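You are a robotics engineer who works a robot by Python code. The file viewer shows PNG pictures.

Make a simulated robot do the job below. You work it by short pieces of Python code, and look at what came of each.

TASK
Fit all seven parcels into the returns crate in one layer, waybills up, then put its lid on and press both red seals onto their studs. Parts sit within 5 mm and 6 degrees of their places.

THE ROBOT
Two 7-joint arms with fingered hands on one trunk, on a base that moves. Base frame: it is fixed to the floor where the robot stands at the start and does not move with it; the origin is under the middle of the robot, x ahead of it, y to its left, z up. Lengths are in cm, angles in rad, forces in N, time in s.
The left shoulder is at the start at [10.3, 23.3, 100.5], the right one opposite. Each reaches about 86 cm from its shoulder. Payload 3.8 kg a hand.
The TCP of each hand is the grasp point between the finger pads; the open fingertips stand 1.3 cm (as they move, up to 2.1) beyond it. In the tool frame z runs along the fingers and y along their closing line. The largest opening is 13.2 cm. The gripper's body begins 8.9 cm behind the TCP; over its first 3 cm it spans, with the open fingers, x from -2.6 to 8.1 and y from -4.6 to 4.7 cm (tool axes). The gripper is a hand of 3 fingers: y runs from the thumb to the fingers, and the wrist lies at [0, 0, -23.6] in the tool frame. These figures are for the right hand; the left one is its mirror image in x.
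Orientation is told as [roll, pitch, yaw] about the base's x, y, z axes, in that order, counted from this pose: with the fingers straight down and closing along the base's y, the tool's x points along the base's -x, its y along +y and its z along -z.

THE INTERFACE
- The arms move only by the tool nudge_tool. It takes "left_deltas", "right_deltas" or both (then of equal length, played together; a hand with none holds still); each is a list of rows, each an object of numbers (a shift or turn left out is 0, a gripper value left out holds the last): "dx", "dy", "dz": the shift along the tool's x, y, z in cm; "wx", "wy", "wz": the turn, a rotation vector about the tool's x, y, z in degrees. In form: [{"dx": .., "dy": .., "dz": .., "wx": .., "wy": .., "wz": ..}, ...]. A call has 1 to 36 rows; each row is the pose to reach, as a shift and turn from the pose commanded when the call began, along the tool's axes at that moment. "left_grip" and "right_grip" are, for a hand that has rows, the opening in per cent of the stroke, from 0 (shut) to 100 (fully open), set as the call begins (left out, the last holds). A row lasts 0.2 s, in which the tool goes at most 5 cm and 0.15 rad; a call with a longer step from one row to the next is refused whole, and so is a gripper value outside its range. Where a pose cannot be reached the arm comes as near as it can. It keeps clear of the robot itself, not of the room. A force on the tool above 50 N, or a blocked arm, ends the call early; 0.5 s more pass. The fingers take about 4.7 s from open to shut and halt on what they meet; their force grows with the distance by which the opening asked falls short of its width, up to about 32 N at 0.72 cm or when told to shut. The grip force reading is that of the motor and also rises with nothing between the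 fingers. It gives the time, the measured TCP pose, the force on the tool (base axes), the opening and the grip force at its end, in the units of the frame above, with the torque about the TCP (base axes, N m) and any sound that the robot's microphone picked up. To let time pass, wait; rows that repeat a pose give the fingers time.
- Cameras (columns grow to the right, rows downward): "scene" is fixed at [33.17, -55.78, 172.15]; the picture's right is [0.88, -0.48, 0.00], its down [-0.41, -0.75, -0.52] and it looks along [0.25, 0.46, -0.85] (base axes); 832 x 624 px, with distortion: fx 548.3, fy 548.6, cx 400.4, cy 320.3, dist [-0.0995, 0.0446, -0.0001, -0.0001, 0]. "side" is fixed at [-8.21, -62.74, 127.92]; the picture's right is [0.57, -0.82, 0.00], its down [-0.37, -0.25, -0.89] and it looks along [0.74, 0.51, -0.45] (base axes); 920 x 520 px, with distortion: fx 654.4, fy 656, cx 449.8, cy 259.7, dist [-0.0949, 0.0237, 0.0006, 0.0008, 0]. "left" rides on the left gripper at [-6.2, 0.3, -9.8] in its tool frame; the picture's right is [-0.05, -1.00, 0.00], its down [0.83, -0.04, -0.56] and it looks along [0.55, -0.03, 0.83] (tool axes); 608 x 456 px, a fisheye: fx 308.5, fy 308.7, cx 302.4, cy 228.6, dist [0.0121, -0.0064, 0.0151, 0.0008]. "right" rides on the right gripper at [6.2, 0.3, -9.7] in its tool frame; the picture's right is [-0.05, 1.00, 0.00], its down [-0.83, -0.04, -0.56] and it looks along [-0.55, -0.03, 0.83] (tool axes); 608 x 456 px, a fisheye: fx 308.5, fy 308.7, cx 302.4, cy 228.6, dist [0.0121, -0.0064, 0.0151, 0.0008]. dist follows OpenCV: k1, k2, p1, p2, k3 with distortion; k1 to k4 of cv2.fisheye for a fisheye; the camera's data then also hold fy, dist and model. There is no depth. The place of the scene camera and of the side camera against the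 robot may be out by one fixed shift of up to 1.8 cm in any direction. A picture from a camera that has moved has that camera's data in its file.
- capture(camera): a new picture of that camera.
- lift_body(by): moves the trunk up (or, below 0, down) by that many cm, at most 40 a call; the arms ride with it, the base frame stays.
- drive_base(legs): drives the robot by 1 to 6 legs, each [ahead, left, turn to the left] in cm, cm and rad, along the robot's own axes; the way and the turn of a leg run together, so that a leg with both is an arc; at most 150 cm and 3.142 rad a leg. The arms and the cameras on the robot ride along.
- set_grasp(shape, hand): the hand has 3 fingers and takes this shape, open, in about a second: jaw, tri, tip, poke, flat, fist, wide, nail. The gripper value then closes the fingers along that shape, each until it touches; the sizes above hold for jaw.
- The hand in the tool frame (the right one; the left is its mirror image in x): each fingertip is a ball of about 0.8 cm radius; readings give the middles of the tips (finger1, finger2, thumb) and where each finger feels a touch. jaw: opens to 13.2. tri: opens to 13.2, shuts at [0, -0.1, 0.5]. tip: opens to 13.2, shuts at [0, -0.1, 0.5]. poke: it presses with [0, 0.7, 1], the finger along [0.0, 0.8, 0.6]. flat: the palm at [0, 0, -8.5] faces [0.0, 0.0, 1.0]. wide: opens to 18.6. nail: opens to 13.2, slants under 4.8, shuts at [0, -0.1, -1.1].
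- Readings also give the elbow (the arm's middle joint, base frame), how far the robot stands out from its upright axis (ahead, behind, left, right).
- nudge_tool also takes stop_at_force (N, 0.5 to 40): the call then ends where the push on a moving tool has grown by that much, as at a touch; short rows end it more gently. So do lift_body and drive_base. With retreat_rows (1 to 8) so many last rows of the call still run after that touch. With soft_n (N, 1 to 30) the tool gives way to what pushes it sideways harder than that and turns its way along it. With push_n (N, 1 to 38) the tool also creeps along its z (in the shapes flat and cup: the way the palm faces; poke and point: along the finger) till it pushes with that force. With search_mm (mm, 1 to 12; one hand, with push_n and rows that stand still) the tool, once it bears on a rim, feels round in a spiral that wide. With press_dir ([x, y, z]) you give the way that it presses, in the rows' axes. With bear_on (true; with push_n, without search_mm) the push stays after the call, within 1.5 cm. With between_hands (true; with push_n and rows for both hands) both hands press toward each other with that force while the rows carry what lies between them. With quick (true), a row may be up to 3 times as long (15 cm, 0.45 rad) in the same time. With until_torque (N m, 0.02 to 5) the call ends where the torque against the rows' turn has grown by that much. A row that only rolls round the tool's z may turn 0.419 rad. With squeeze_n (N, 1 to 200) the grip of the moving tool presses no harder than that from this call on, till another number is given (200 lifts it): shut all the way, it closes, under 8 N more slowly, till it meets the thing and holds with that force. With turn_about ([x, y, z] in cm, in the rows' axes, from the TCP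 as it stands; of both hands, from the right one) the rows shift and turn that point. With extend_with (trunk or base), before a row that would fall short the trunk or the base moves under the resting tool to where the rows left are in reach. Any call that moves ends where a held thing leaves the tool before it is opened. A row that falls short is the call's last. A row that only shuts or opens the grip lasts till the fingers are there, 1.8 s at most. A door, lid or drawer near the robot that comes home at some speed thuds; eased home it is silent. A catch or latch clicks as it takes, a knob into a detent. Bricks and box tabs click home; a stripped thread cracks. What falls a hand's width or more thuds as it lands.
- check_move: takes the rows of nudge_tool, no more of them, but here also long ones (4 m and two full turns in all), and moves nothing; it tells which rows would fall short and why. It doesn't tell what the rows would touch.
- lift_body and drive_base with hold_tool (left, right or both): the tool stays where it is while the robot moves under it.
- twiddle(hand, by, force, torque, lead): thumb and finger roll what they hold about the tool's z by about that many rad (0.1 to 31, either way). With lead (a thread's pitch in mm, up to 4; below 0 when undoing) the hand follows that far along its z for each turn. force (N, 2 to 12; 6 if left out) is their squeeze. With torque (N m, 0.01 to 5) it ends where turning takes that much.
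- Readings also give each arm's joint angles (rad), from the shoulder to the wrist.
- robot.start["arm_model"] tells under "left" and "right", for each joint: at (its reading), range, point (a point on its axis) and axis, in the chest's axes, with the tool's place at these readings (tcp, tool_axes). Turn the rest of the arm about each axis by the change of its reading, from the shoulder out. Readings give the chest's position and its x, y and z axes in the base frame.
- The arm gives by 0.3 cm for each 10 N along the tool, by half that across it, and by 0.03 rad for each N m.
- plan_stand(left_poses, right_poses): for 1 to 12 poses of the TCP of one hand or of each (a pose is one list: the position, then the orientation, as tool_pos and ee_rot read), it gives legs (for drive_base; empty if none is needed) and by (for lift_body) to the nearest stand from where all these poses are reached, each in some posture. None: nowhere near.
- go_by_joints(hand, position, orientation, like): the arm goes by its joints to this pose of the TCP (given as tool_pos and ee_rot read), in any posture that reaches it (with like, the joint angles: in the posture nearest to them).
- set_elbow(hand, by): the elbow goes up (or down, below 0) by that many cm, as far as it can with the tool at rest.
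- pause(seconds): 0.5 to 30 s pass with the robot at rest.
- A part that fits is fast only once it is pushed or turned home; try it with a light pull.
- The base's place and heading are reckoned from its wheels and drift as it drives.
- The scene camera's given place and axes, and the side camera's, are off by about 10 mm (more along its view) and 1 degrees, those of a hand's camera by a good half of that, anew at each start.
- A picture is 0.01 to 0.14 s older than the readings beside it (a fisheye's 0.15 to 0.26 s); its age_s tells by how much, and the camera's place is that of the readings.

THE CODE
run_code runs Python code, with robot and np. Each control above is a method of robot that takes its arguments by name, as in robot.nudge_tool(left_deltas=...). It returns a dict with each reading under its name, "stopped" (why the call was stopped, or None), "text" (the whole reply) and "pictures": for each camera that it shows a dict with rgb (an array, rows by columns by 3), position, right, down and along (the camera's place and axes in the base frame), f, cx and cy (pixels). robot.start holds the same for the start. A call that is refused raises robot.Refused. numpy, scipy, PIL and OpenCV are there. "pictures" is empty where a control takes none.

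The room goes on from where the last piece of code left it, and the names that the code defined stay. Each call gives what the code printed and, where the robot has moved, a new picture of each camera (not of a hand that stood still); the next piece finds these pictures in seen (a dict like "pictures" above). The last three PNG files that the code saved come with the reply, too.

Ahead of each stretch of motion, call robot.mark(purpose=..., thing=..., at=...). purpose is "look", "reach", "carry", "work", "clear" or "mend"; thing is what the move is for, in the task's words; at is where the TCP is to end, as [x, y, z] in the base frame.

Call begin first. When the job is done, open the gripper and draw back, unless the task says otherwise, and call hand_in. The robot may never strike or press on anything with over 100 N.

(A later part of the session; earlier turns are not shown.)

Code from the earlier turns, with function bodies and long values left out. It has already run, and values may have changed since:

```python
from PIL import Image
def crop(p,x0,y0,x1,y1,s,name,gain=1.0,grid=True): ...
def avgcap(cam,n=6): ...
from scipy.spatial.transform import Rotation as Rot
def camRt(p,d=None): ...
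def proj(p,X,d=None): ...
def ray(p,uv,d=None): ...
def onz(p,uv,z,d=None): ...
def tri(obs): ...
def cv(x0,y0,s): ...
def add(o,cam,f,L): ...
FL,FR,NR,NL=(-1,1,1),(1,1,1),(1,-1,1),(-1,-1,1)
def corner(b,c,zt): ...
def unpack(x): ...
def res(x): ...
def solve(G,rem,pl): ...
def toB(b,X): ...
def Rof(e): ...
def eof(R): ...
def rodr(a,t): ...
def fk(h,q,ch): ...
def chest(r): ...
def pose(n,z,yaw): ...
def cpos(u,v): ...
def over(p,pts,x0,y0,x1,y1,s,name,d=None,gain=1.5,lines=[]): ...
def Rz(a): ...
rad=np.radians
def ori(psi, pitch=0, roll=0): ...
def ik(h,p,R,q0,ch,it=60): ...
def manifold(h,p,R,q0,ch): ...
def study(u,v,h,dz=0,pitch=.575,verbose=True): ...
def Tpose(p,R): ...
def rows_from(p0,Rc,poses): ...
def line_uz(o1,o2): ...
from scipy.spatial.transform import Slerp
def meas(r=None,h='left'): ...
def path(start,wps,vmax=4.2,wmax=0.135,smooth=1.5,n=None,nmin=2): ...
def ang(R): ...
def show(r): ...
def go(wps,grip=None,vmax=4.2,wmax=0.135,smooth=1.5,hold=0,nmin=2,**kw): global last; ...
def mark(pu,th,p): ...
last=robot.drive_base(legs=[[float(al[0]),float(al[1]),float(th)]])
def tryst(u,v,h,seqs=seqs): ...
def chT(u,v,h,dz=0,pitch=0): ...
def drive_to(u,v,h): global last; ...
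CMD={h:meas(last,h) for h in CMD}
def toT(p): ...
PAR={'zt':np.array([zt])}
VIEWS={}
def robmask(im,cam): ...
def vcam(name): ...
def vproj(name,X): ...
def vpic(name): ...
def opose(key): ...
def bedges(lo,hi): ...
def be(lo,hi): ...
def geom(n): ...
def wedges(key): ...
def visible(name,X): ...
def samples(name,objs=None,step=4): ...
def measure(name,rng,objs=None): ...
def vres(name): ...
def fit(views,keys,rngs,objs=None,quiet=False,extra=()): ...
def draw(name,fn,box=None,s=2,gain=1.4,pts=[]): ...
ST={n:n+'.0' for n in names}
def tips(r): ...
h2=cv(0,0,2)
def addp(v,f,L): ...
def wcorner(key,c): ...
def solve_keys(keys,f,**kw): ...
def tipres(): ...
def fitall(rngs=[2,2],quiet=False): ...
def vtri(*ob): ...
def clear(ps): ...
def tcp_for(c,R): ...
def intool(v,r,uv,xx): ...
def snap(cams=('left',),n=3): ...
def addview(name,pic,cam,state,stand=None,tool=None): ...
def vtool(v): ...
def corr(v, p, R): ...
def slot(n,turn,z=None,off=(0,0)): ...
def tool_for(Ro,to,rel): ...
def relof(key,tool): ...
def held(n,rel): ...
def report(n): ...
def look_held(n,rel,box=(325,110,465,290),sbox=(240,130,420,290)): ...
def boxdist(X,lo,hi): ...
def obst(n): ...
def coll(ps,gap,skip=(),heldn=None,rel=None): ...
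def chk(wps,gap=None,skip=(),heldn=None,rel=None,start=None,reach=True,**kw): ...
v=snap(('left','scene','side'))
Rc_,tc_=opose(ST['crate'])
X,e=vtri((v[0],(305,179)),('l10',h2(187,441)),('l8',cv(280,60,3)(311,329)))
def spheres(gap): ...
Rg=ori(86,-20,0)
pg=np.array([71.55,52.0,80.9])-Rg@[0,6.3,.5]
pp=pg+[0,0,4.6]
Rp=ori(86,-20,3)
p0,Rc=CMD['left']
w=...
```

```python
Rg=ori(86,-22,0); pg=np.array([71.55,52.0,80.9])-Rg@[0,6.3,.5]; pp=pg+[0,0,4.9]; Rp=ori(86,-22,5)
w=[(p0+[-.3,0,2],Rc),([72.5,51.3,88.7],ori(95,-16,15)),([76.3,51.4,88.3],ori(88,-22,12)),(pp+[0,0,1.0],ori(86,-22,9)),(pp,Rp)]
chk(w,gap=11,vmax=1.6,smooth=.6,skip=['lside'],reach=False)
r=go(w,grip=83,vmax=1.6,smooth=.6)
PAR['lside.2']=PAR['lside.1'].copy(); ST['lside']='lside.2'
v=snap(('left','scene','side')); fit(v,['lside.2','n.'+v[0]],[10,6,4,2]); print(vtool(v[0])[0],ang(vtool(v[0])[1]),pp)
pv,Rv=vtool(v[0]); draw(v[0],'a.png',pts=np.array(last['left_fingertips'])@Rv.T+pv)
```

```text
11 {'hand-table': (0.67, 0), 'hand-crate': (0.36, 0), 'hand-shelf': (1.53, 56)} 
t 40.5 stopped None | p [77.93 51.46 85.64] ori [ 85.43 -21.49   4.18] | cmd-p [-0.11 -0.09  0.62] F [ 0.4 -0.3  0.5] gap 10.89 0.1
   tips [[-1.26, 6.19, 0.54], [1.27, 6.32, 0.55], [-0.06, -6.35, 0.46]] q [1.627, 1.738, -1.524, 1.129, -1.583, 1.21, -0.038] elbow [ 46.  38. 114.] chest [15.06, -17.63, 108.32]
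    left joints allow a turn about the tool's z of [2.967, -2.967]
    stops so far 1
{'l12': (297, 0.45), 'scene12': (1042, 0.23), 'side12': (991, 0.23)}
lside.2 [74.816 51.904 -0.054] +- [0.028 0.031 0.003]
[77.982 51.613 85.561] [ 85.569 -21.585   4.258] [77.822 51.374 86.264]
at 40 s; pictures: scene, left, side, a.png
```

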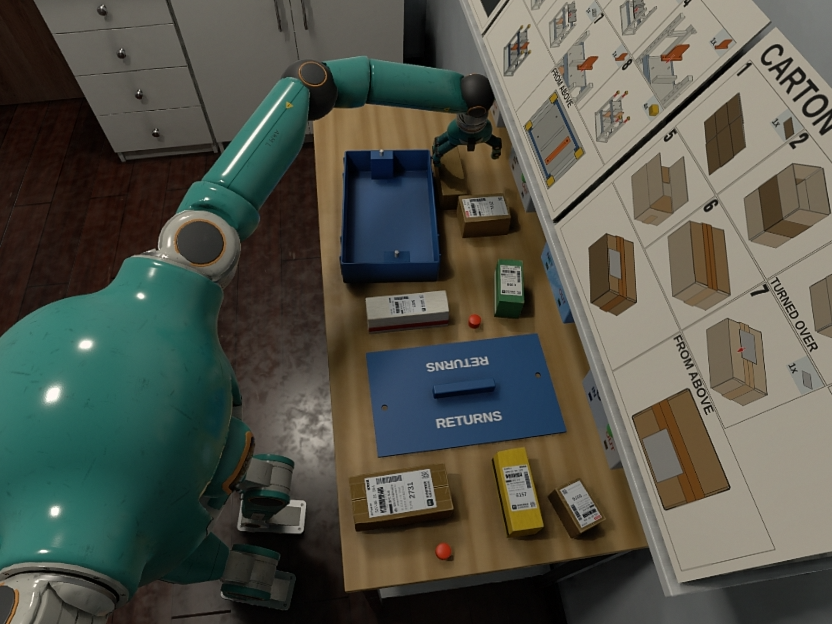

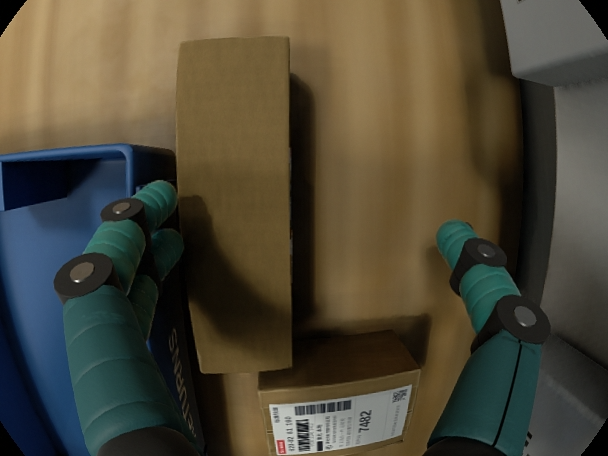

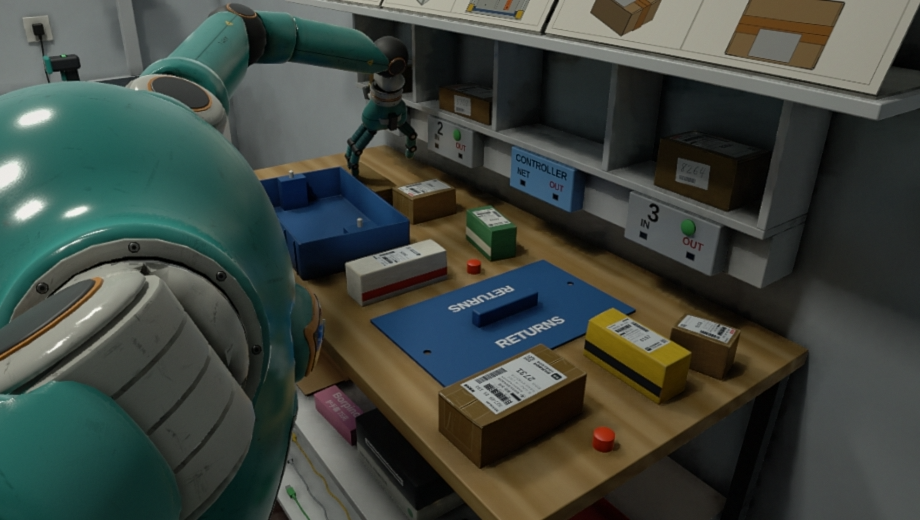

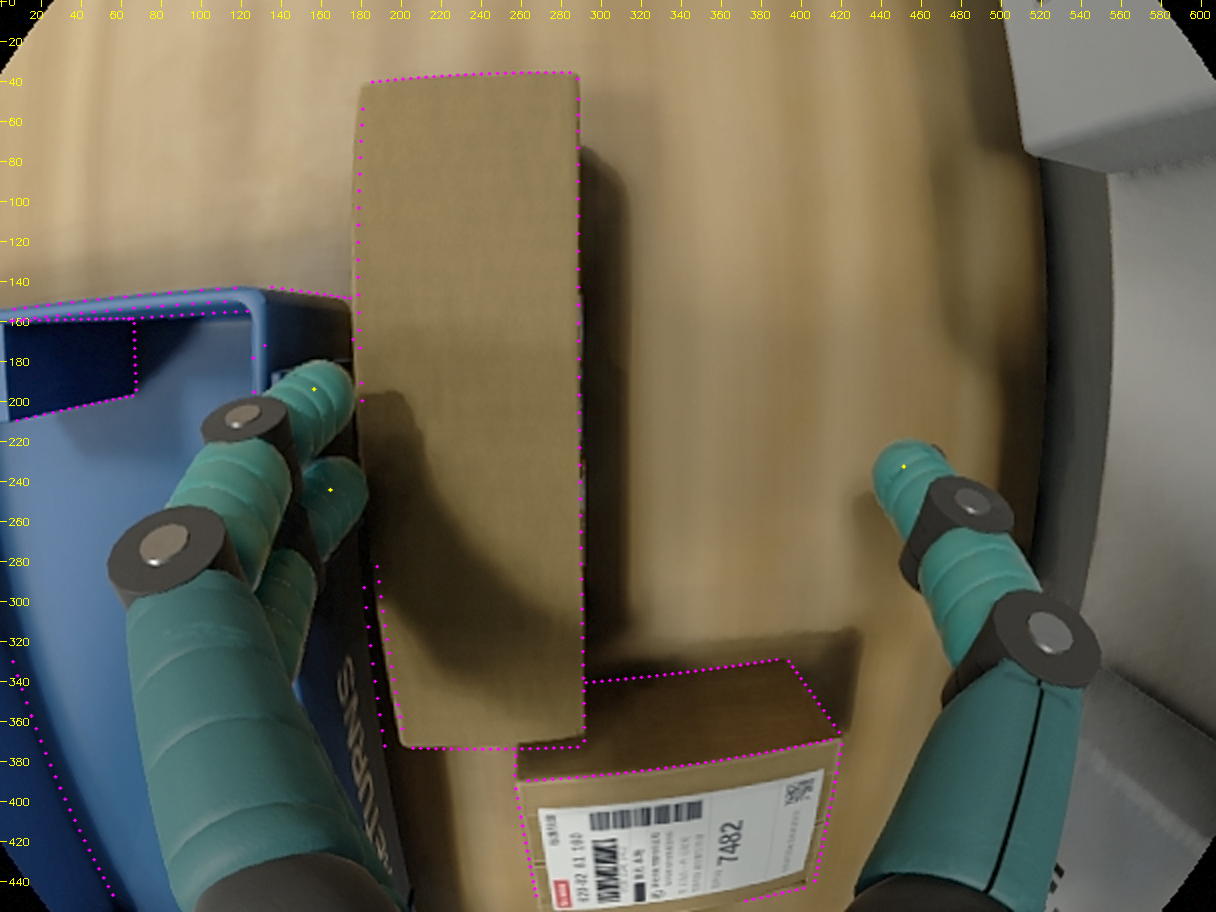

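```python
for k in ('l11','scene11','side11'): del VIEWS[k]
del PAR['n.l11'],PAR['lside.1']
CMD['left']=meas(); VIEWS[v[0]]['cmd']=CMD['left']
print('dip,pip',intool(v[0],last,[h2(243,416),h2(164,546)],-2.1),'tip',intool(v[0],last,[h2(319,396)],-1.2),intool(v[0],last,[h2(335,491)],1.2))
Rg=ori(85.5,-22,0); pg=np.array([71.36,51.9,80.9])-Rg@[0,6.2,.5]
w=[(pg+[0,0,3.2],Rg),(pg+[0,0,1.8],Rg),(pg+[.2,0,.6],Rg),(pg+[.45,0,-.7],Rg)]
print(coll(path(vtool(v[0]),w,n=40,smooth=.3),10.7))
w=[corr(v[0],*a) for a in w]
r=go(w,vmax=.5,smooth=.3,stop_at_force=8)
```

```text
dip,pip [[-2.1    6.258 -2.043]
 [-2.1    5.781 -5.239]] tip [[-1.2    6.015  0.367]] [[1.2   6.145 0.427]]
{'hand-shelf': (2.15, 26), 'hand-crate': (0.1, 23), 'hand-lside': (-0.52, 39), 'hand-table': (0.92, 39)}
t 43.4 stopped None | p [78.13 51.04 80.78] ori [ 85.66 -22.17  -0.11] | cmd-p [-0.2   0.03 -0.04] F [ 0.3 -0.7  0.1] gap 10.91 0.1
   tips [[-1.24, 6.32, 0.5], [1.27, 6.32, 0.55], [-0.06, -6.35, 0.46]] q [1.555, 1.618, -1.543, 1.021, -1.574, 1.197, -0.019] elbow [ 49.  37. 111.] chest [15.06, -17.63, 108.31]
    left_touch [[-1.12, 5.57, 0.56], None, None]
    left joints allow a turn about the tool's z of [2.967, -2.967]
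    stops so far 1
at 43 s; pictures: scene, left, side
```

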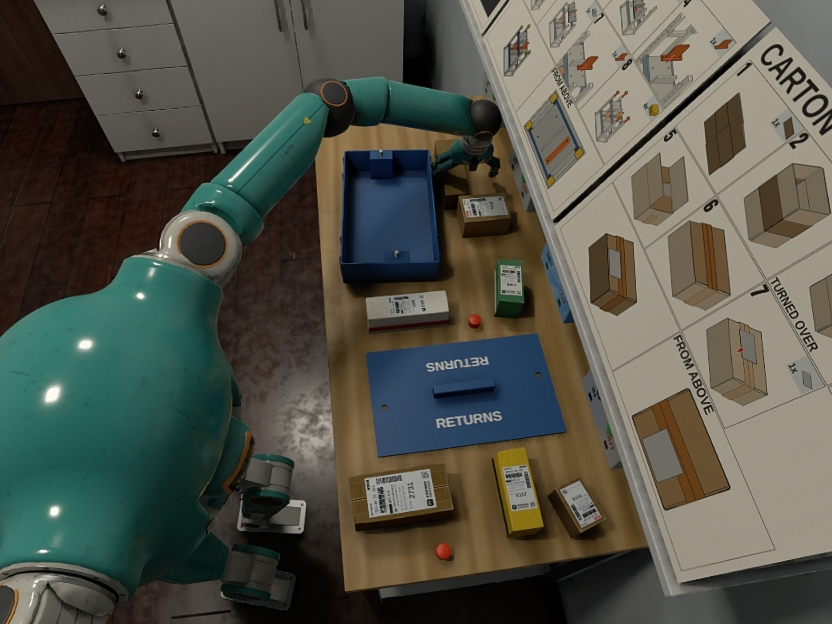

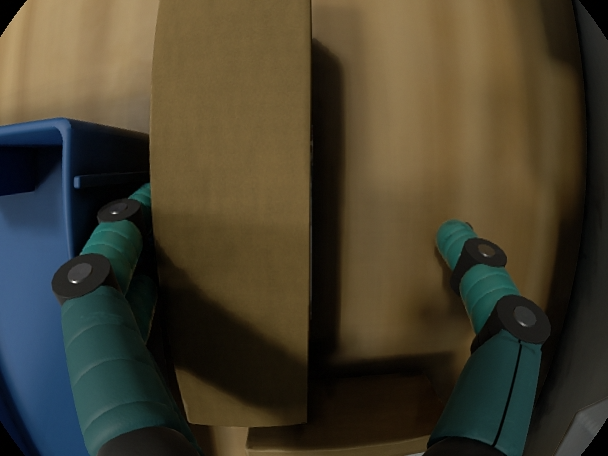

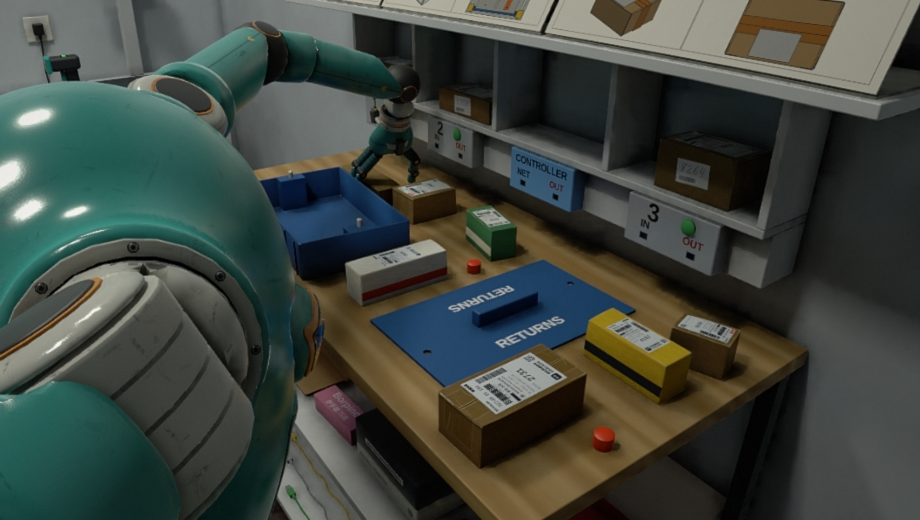

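```python
p0,Rc=CMD['left']
r=go([(p0+[0,0.25,0.2],Rz(rad(2))@Rc)],grip=43,nmin=9)
pv,Rv=meas(); c=pv+Rv@[0,0.1,.5]
PAR['lside.3']=np.array([c[0],51.9,rad(-2.5)]); ST['lside']='lside.3'
v=snap(('left','scene','side')); fit(v,['lside.3','n.'+v[0]],[12,8,4,2]); print(vtool(v[0])[0],ang(vtool(v[0])[1]))
draw(v[0],'a.png')
```

```text
t 45.7 stopped None | p [78.01 51.24 81.  ] ori [ 87.5  -22.12  -0.  ] | cmd-p [-0.08  0.09 -0.06] F [-0.4  0.4 -0.1] gap 8.19 0.0
   tips [[-1.16, 5.36, 0.59], [1.25, 4.27, 0.6], [-0.02, -4.4, 0.32]] q [1.559, 1.607, -1.539, 0.991, -1.569, 1.216, -0.007] elbow [ 49.  37. 111.] chest [15.07, -17.63, 108.31]
    left_touch [None, [1.12, 3.66, 0.63], None]
    left joints allow a turn about the tool's z of [2.967, -2.967]
    stops so far 1
{'l13': (122, 0.36), 'scene13': (1024, 0.26), 'side13': (981, 0.24)}
lside.3 [77.714 52.104  0.036] +- [0.042 0.042 0.006]
[78.153 51.425 80.724] [ 87.51  -22.232   0.073]
at 47 s; pictures: scene, left, side, a.png
```

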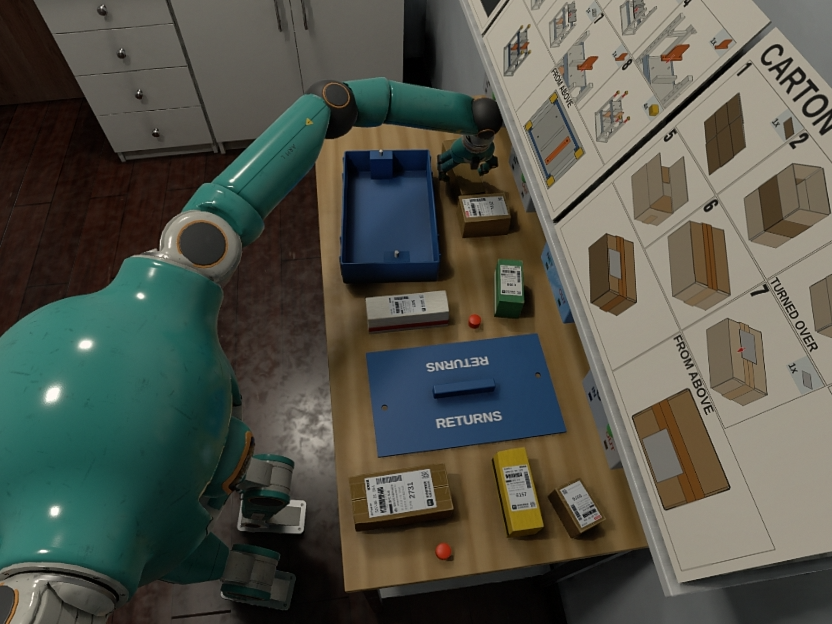

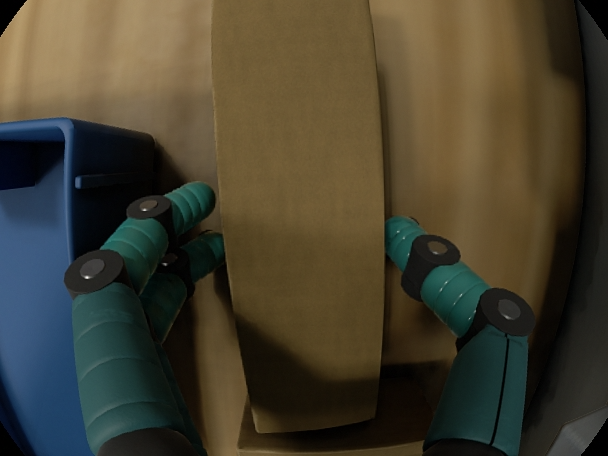

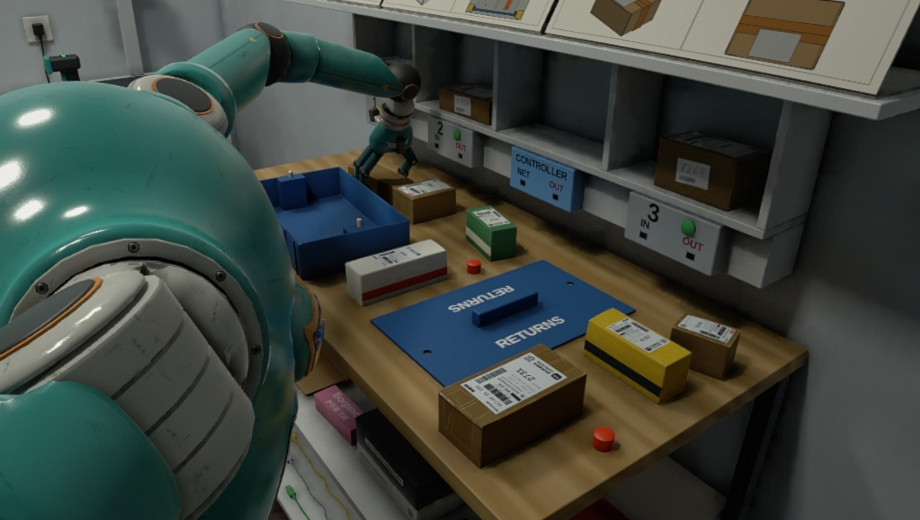

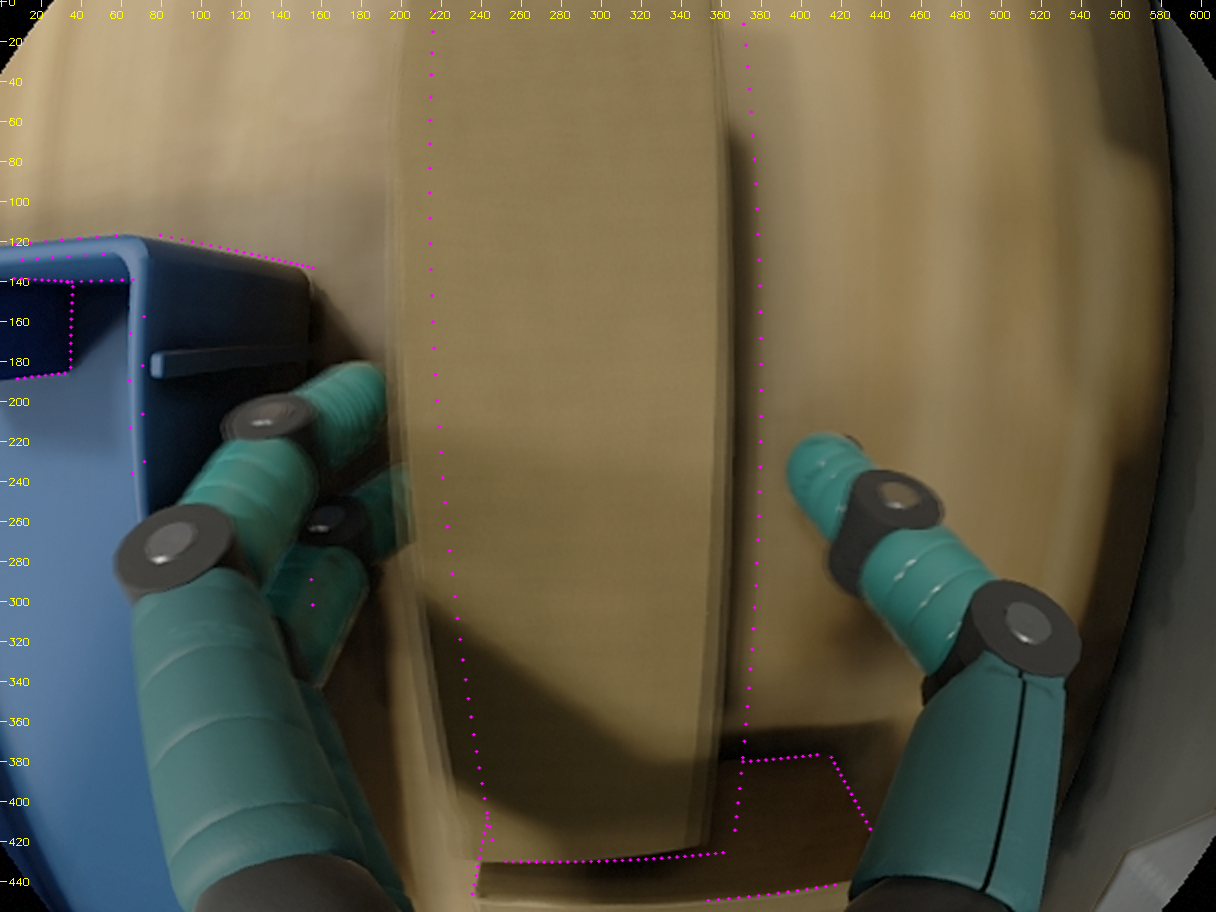

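```python
def dropviews(vs):
    for k in vs: VIEWS.pop(k,None); PAR.pop('n.'+k,None)
dropviews(v)
v=snap(('left','scene','side')); fit(v,['lside.3','n.'+v[0]],[12,8,4,2]); print(vtool(v[0])[0],ang(vtool(v[0])[1]))
draw(v[0],'a.png')
```

```text
{'l14': (174, 0.47), 'scene14': (1030, 0.26), 'side14': (981, 0.24)}
lside.3 [77.812 52.068  0.064] +- [0.022 0.042 0.003]
[78.144 51.405 80.689] [ 87.419 -22.116   0.08 ]
at 47 s; pictures: a.png
```

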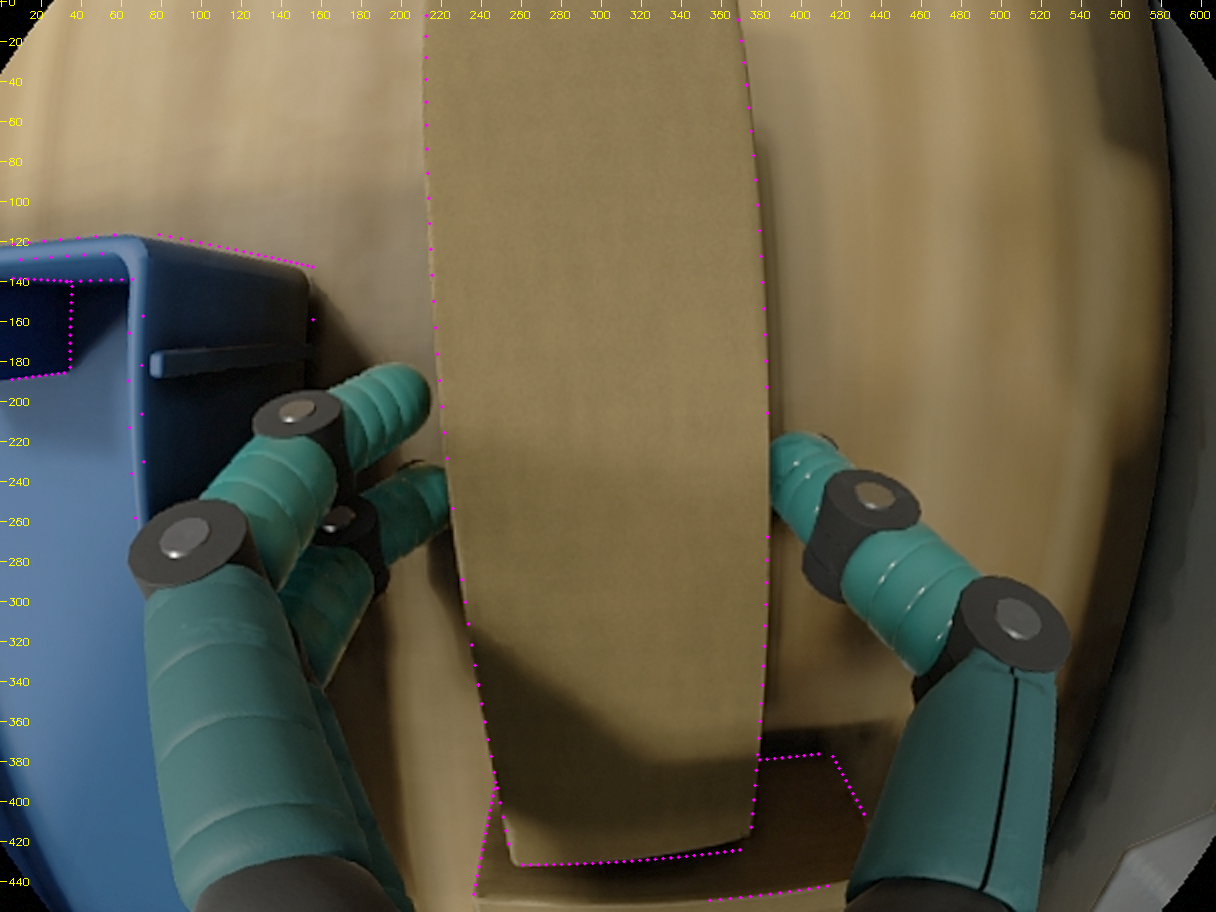

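```python
x,y,a=PAR['lside.3']
Rg=ori(90+np.degrees(a),-22,0); pg=tcp_for([x,y,81.15],Rg)
g=corr(v[0],pg,Rg); g=(g[0]-[0,0,.1],g[1])
r=go([g],nmin=3)
r=go([g],grip=0,squeeze_n=26,nmin=1)
Ga=avgcap('left',1); r=robot.pause(seconds=0.5); last=r; show(r)
Gb=avgcap('left',1)
r=go([(g[0]+[0,0,2],g[1])],vmax=1,hold=3)
Gc=avgcap('left',1)
Image.fromarray(np.concatenate([Gb['rgb'],Gc['rgb']],1)).save('a.png')
```

```text
t 47.7 stopped None | p [77.68 51.72 81.71] ori [ 93.57 -22.12  -0.11] | cmd-p [-0.13  0.09  0.04] F [-0.2  0.2 -0.1] gap 5.76 0.1
   tips [[-1.13, 3.67, 0.49], [1.15, 3.65, 0.44], [-0.07, -3.78, 0.36]] q [1.606, 1.585, -1.599, 0.93, -1.538, 1.255, 0.051] elbow [ 50.  36. 112.] chest [15.02, -17.51, 108.41]
    left_touch [None, None, [0.05, -2.82, 0.34]]
    left joints allow a turn about the tool's z of [2.967, -2.967]
    stops so far 1
t 49.0 stopped None | p [77.65 51.74 81.68] ori [ 93.57 -22.12  -0.11] | cmd-p [-0.1   0.07  0.07] F [ 0.3  0.9 -0.4] gap 5.02 26.3
   tips [[-1.23, 3.25, 0.52], [1.26, 3.31, 0.42], [0.04, -3.35, 0.36]] q [1.604, 1.585, -1.599, 0.93, -1.538, 1.255, 0.049] elbow [ 50.  36. 112.] chest [15.03, -17.51, 108.41]
    left_mean force [0.17, -0.13, -0.03]
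    left_touch [[-1.25, 2.84, 0.53], [1.07, 2.86, 0.5], [0.04, -2.85, 0.42]]
    right_mean force [-0.21, 0.22, -0.14]
    left joints allow a turn about the tool's z of [2.967, -2.967]
    stops so far 1
t 49.5 stopped None | p [77.65 51.74 81.68] ori [ 93.57 -22.12  -0.11] | cmd-p [-0.1   0.07  0.07] F [ 0.8  0.8 -0.9] gap 5.02 26.1
   tips [[-1.23, 3.25, 0.52], [1.26, 3.31, 0.42], [0.04, -3.35, 0.36]] q [1.604, 1.585, -1.599, 0.93, -1.538, 1.255, 0.049] elbow [ 50.  36. 112.] chest [15.03, -17.5, 108.41]
    left_mean force [0.5, 0.11, -0.12]
    left_touch [[-1.22, 2.79, 0.51], [1.03, 2.79, 0.43], [0.0, -2.85, 0.43]]
    right_mean force [0.2, -0.21, 0.03]
    stops so far 1
t 51.3 stopped None | p [77.58 51.83 83.74] ori [ 93.57 -22.12  -0.11] | cmd-p [-0.02 -0.02  0.01] F [-0.   0.3 -2.1] gap 5.02 25.9
   tips [[-1.23, 3.25, 0.52], [1.26, 3.31, 0.42], [0.04, -3.35, 0.36]] q [1.639, 1.607, -1.585, 0.941, -1.555, 1.3, 0.038] elbow [ 50.  37. 112.] chest [15.03, -17.5, 108.41]
    left_mean force [0.23, 0.15, -1.76]
    left_touch [[-1.2, 2.81, 0.55], [1.05, 2.79, 0.5], [0.09, -2.76, 0.39]]
    right_mean force [0.14, -0.2, -0.07]
    left joints allow a turn about the tool's z of [2.967, -2.967]
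    stops so far 1
at 51 s; pictures: scene, left, side, a.png
```

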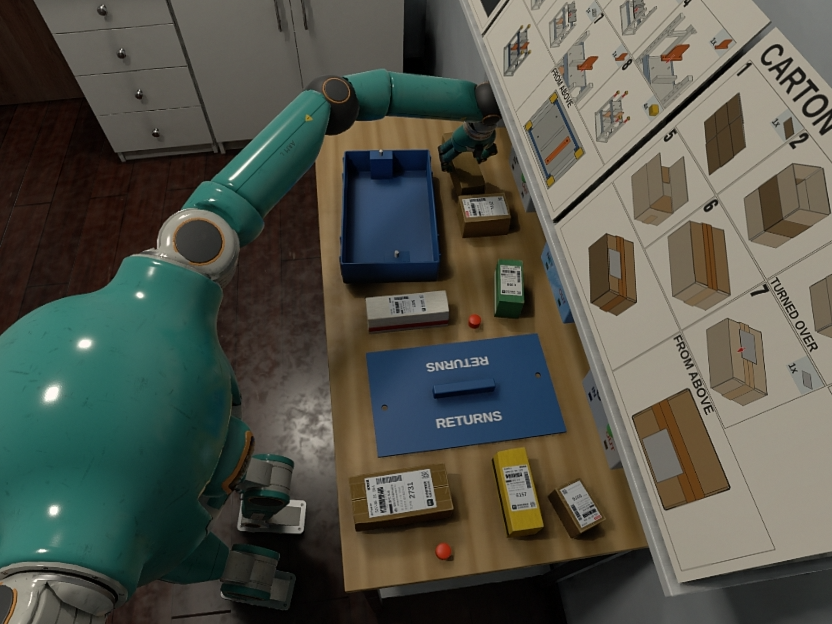

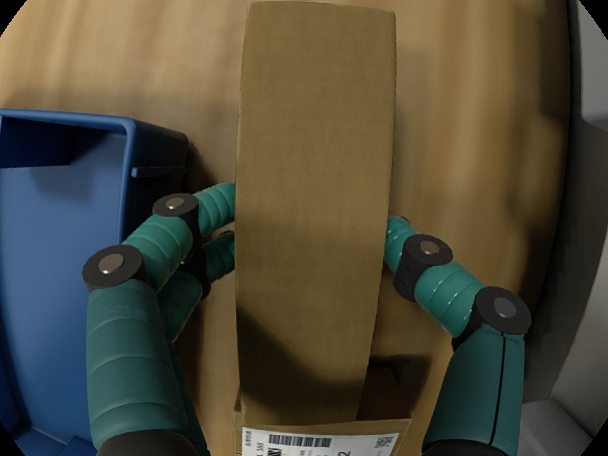

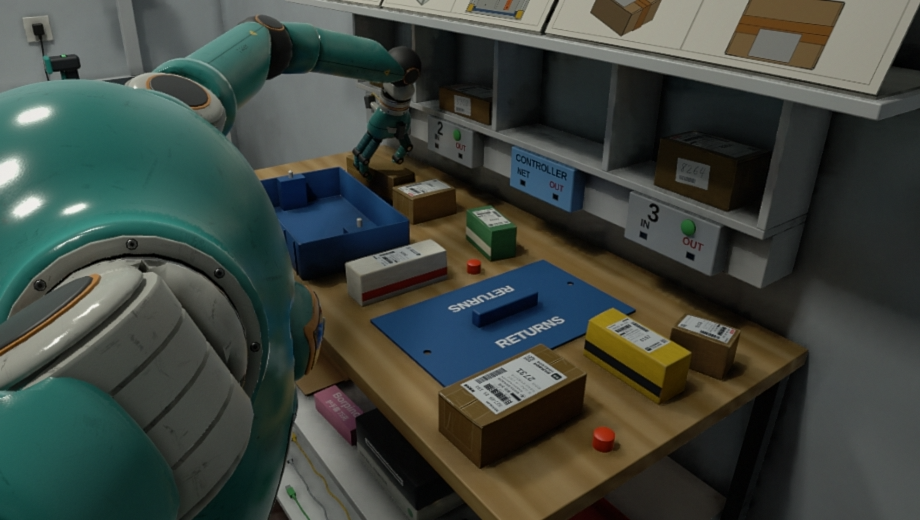

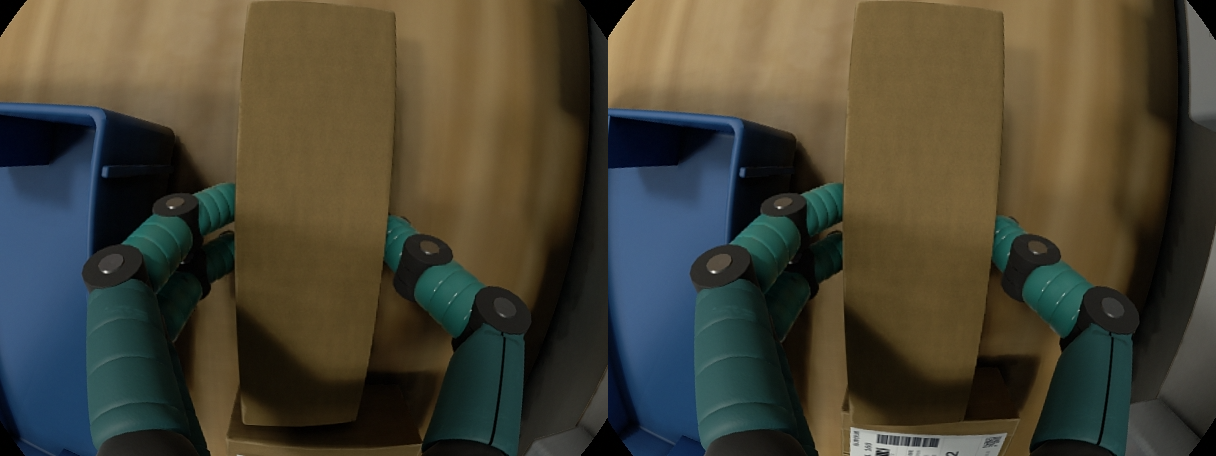

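```python
REL=relof('lside.3',(pg,Rg))
p0=g[0]
w=[(p0+[-1,0,5],ori(93,-22,11)),(p0+[-2.2,0,8],ori(93,-22,17)),(p0+[-2.8,-.3,9.8],ori(93,-22,19))]
chk(w,heldn='lside',rel=REL,vmax=1.5,wmax=.08,smooth=1)
r=go(w,vmax=1.5,wmax=.08,smooth=1)
```

```text
8 {'hand-crate': (1.85, 10), 'held-table': (2.16, 0), 'held-med': (0.88, 0), 'hand-shelf': (2.4, 19)} every row is in reach
t 53.4 stopped None | p [74.85 51.41 91.62] ori [ 93.05 -21.89  18.96] | cmd-p [-0.1   0.1  -0.07] F [-0.2 -0.2 -1.7] gap 5.02 25.9
   tips [[-1.23, 3.25, 0.52], [1.26, 3.31, 0.42], [0.04, -3.35, 0.36]] q [1.655, 2.033, -1.503, 1.506, -1.667, 1.063, 0.192] elbow [ 38.  41. 118.] chest [15.03, -17.5, 108.41]
    left_touch [[-1.13, 2.77, 0.46], [1.08, 2.78, 0.55], [-0.01, -2.88, 0.41]]
    left joints allow a turn about the tool's z of [3.142, -2.793]
    stops so far 1
at 53 s; pictures: scene, left, side
```

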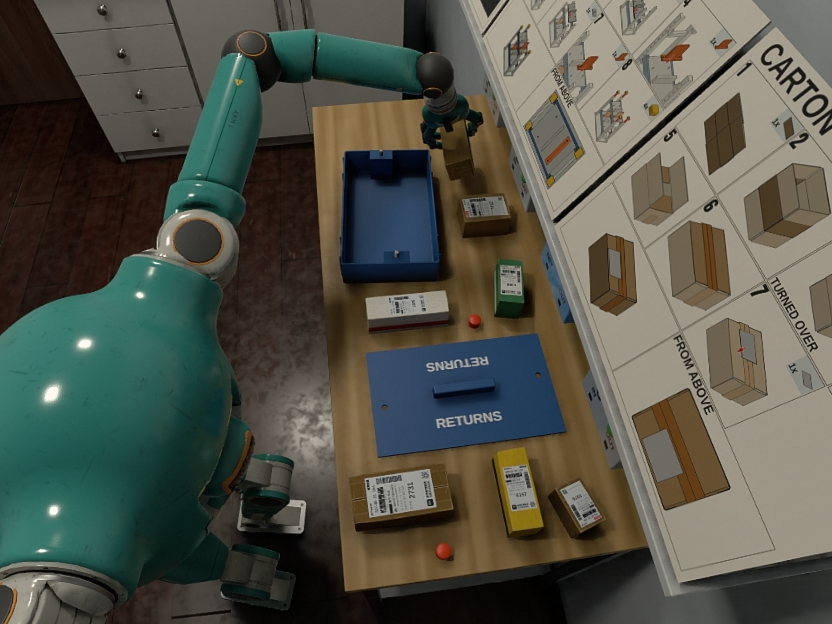

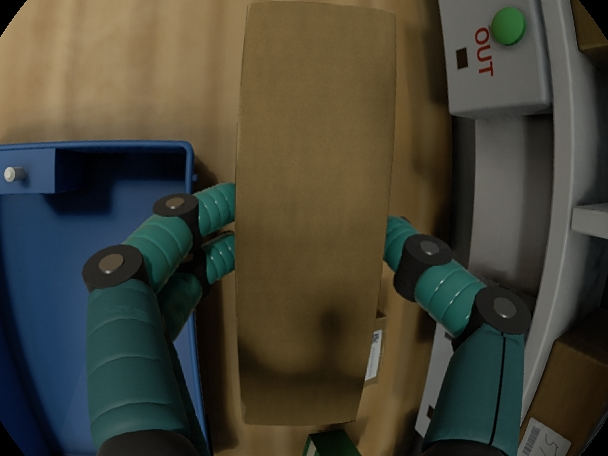

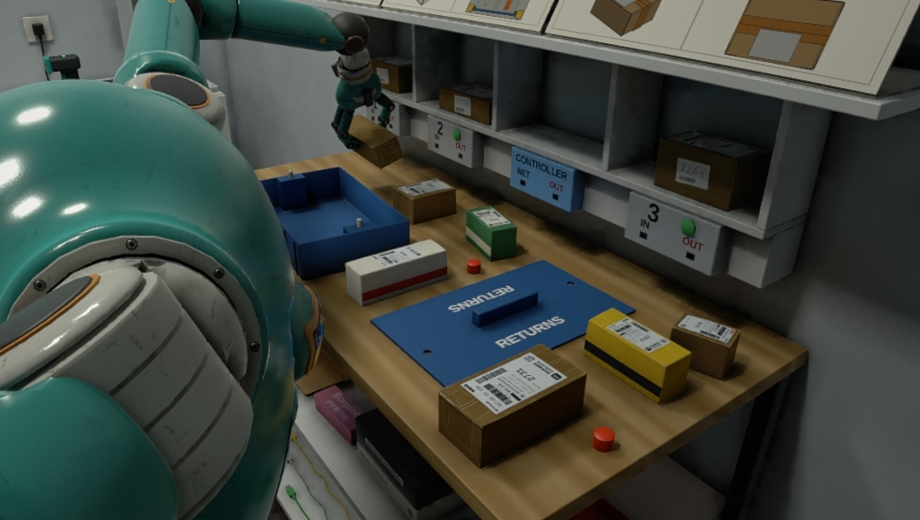

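```python
Ry=lambda a:rodr(np.array([0,1.,0]),rad(a))
RELL=(REL[0]@Ry(90),REL[1]+REL[0]@[-2.6,0,2.4])
del ST['lside']
def Lpose(th,dz,off=(0,0)):
    Ro,to=slot('long',90,off=off); e=to+Ro@[2.4,0,0]; R=Ro@Ry(th); return R,e-R@[2.4,0,0]+[0,0,dz]
for th in (30,33,36):
    g=tool_for(*Lpose(th,0.1),RELL); print(th,g[0],ang(g[1]),g[0]-23.6*g[1][:,2],coll([g],5.0,heldn='long',rel=RELL))
    S=spheres(5.0); X=S[:,:3]@g[1].T+g[0]; print((X[:,2]-S[:,3]).round(1))
ph,Rh=tool_for(*Lpose(33,6.9),RELL)
p0,Rc=CMD['left']; sl=Slerp([0,1],Rot.from_matrix([Rc,Rh]))
w=[([68,48,92.5],sl(.2).as_matrix()),(ph+[1,.5,3.5],sl(.7).as_matrix()),(ph+[0,0,1.6],Rh),(ph,Rh)]
chk(w+[tool_for(*Lpose(33,.1),RELL)],heldn='long',rel=RELL,vmax=1.6,wmax=.09,smooth=1)
```

```text
30 [60.156 43.942 82.408] [-166.205  -10.795   61.839] [67.143 24.233 93.349] {'hand-table': (0.17, 0), 'hand-crate': (-0.14, 0), 'held-table': (0.41, 0), 'held-crate': (0.1, 0)}
[78.7 78.7 78.6 78.6 78.8 79.1 79.3 80.7 82.  78.2 78.2 78.2 78.2 78.4 78.6 78.9 80.2 81.5 84.3 84.7 85.2 85.6 86.5 87.4 88.3 88.3 88.2 82.9 86.3 85.1 87.
 89.4 86.  84.5 85.4]
33 [60.177 44.153 82.5  ] [-166.771  -11.772   58.947] [67.221 25.04  94.417] {'hand-table': (0.38, 0), 'hand-crate': (0.07, 0), 'held-table': (0.41, 0), 'held-crate': (0.1, 0)}
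[78.9 78.9 78.9 78.9 79.2 79.5 79.8 81.2 82.5 78.4 78.4 78.4 78.4 78.7 79.  79.3 80.7 82.  84.2 84.7 85.2 85.7 86.6 87.6 88.5 88.5 88.5 83.5 86.8 85.8 87.8
 90.5 86.7 84.9 85.9]
36 [60.197 44.369 82.58 ] [-167.389  -12.72    56.034] [67.304 25.902 95.441] {'hand-table': (0.52, 0), 'hand-crate': (0.21, 0), 'held-table': (0.41, 0), 'held-crate': (0.1, 0)}
[79.  79.1 79.2 79.2 79.6 79.9 80.3 81.6 83.  78.5 78.6 78.6 78.7 79.1 79.4 79.7 81.1 82.5 84.2 84.7 85.2 85.7 86.7 87.7 88.6 88.7 88.8 84.1 87.3 86.4 88.6
 91.5 87.4 85.3 86.4]
27 {'held-crate': (0.1, 59), 'hand-crate': (0.06, 59), 'hand-table': (0.38, 59), 'held-table': (0.41, 59)} every row is in reach
at 53 s; pictures: scene, side
```

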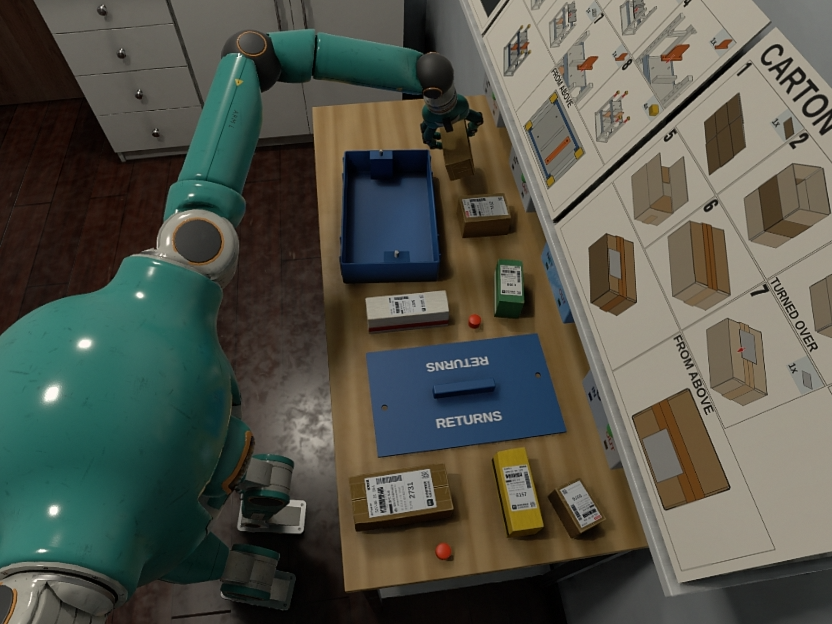

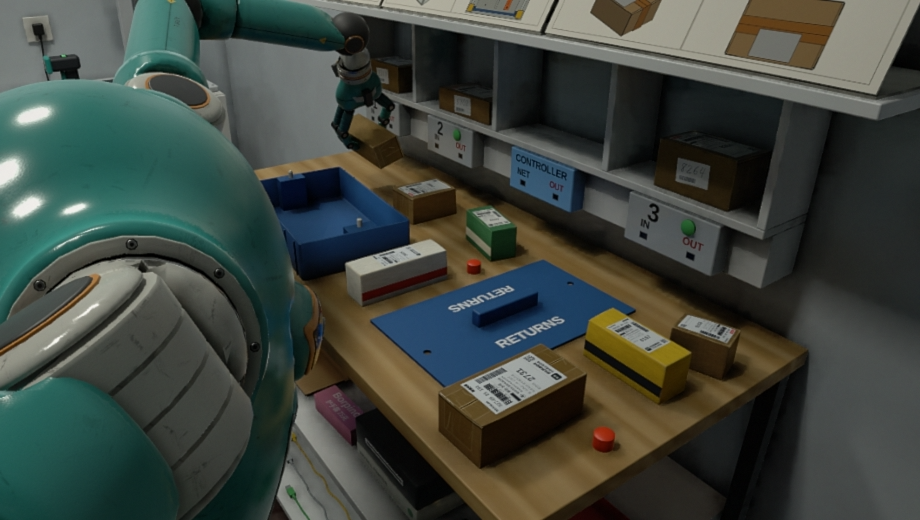

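```python
ph,Rh=tool_for(*Lpose(35,6.9),RELL); sl=Slerp([0,1],Rot.from_matrix([Rc,Rh]))
w=[([68,48,92.8],sl(.2).as_matrix()),(ph+[1,.5,3.5],sl(.7).as_matrix()),(ph+[0,0,1.8],Rh),(ph,Rh)]
mark('mend','long brown parcel',tool_for(*Lpose(35,0),RELL)[0])
r=go(w,vmax=1.6,wmax=.09,smooth=1)
v=look_held('long',RELL)
```

```text
t 58.4 stopped None | p [60.24 44.28 89.33] ori [-167.14  -12.49   57.12] | cmd-p [-0.05  0.02  0.02] F [-0.4  0.4 -1.8] gap 5.02 25.8
   tips [[-1.23, 3.25, 0.52], [1.26, 3.31, 0.42], [0.04, -3.35, 0.36]] q [1.511, 1.822, -1.435, 1.911, -1.972, 1.995, 2.339] elbow [ 44.  40. 114.] chest [15.28, -17.6, 108.23]
    left_touch [[-1.21, 2.79, 0.45], [1.08, 2.75, 0.52], [-0.03, -2.81, 0.36]]
    left joints allow a turn about the tool's z of [5.236, -0.524]
    stops so far 1
{'l15': (114, 0.23), 'scene15': (890, 0.21), 'side15': (944, 0.24)}
long.h2 [60.12  43.536  1.476 86.577 -0.623  0.063] +- [0.045 0.096 0.005 0.034 0.017 0.003]
long off [0.18 0.14] z 8.59 yaw 0.15 lean(u,v) [ 0.2 33.6]
n [-0.015  0.115  0.131 -0.002  0.001 -0.001] d [ 0.105 -0.295  0.     0.031 -0.016  0.003]
at 58 s; pictures: scene, left, side, a.png, b.png, c.png
```

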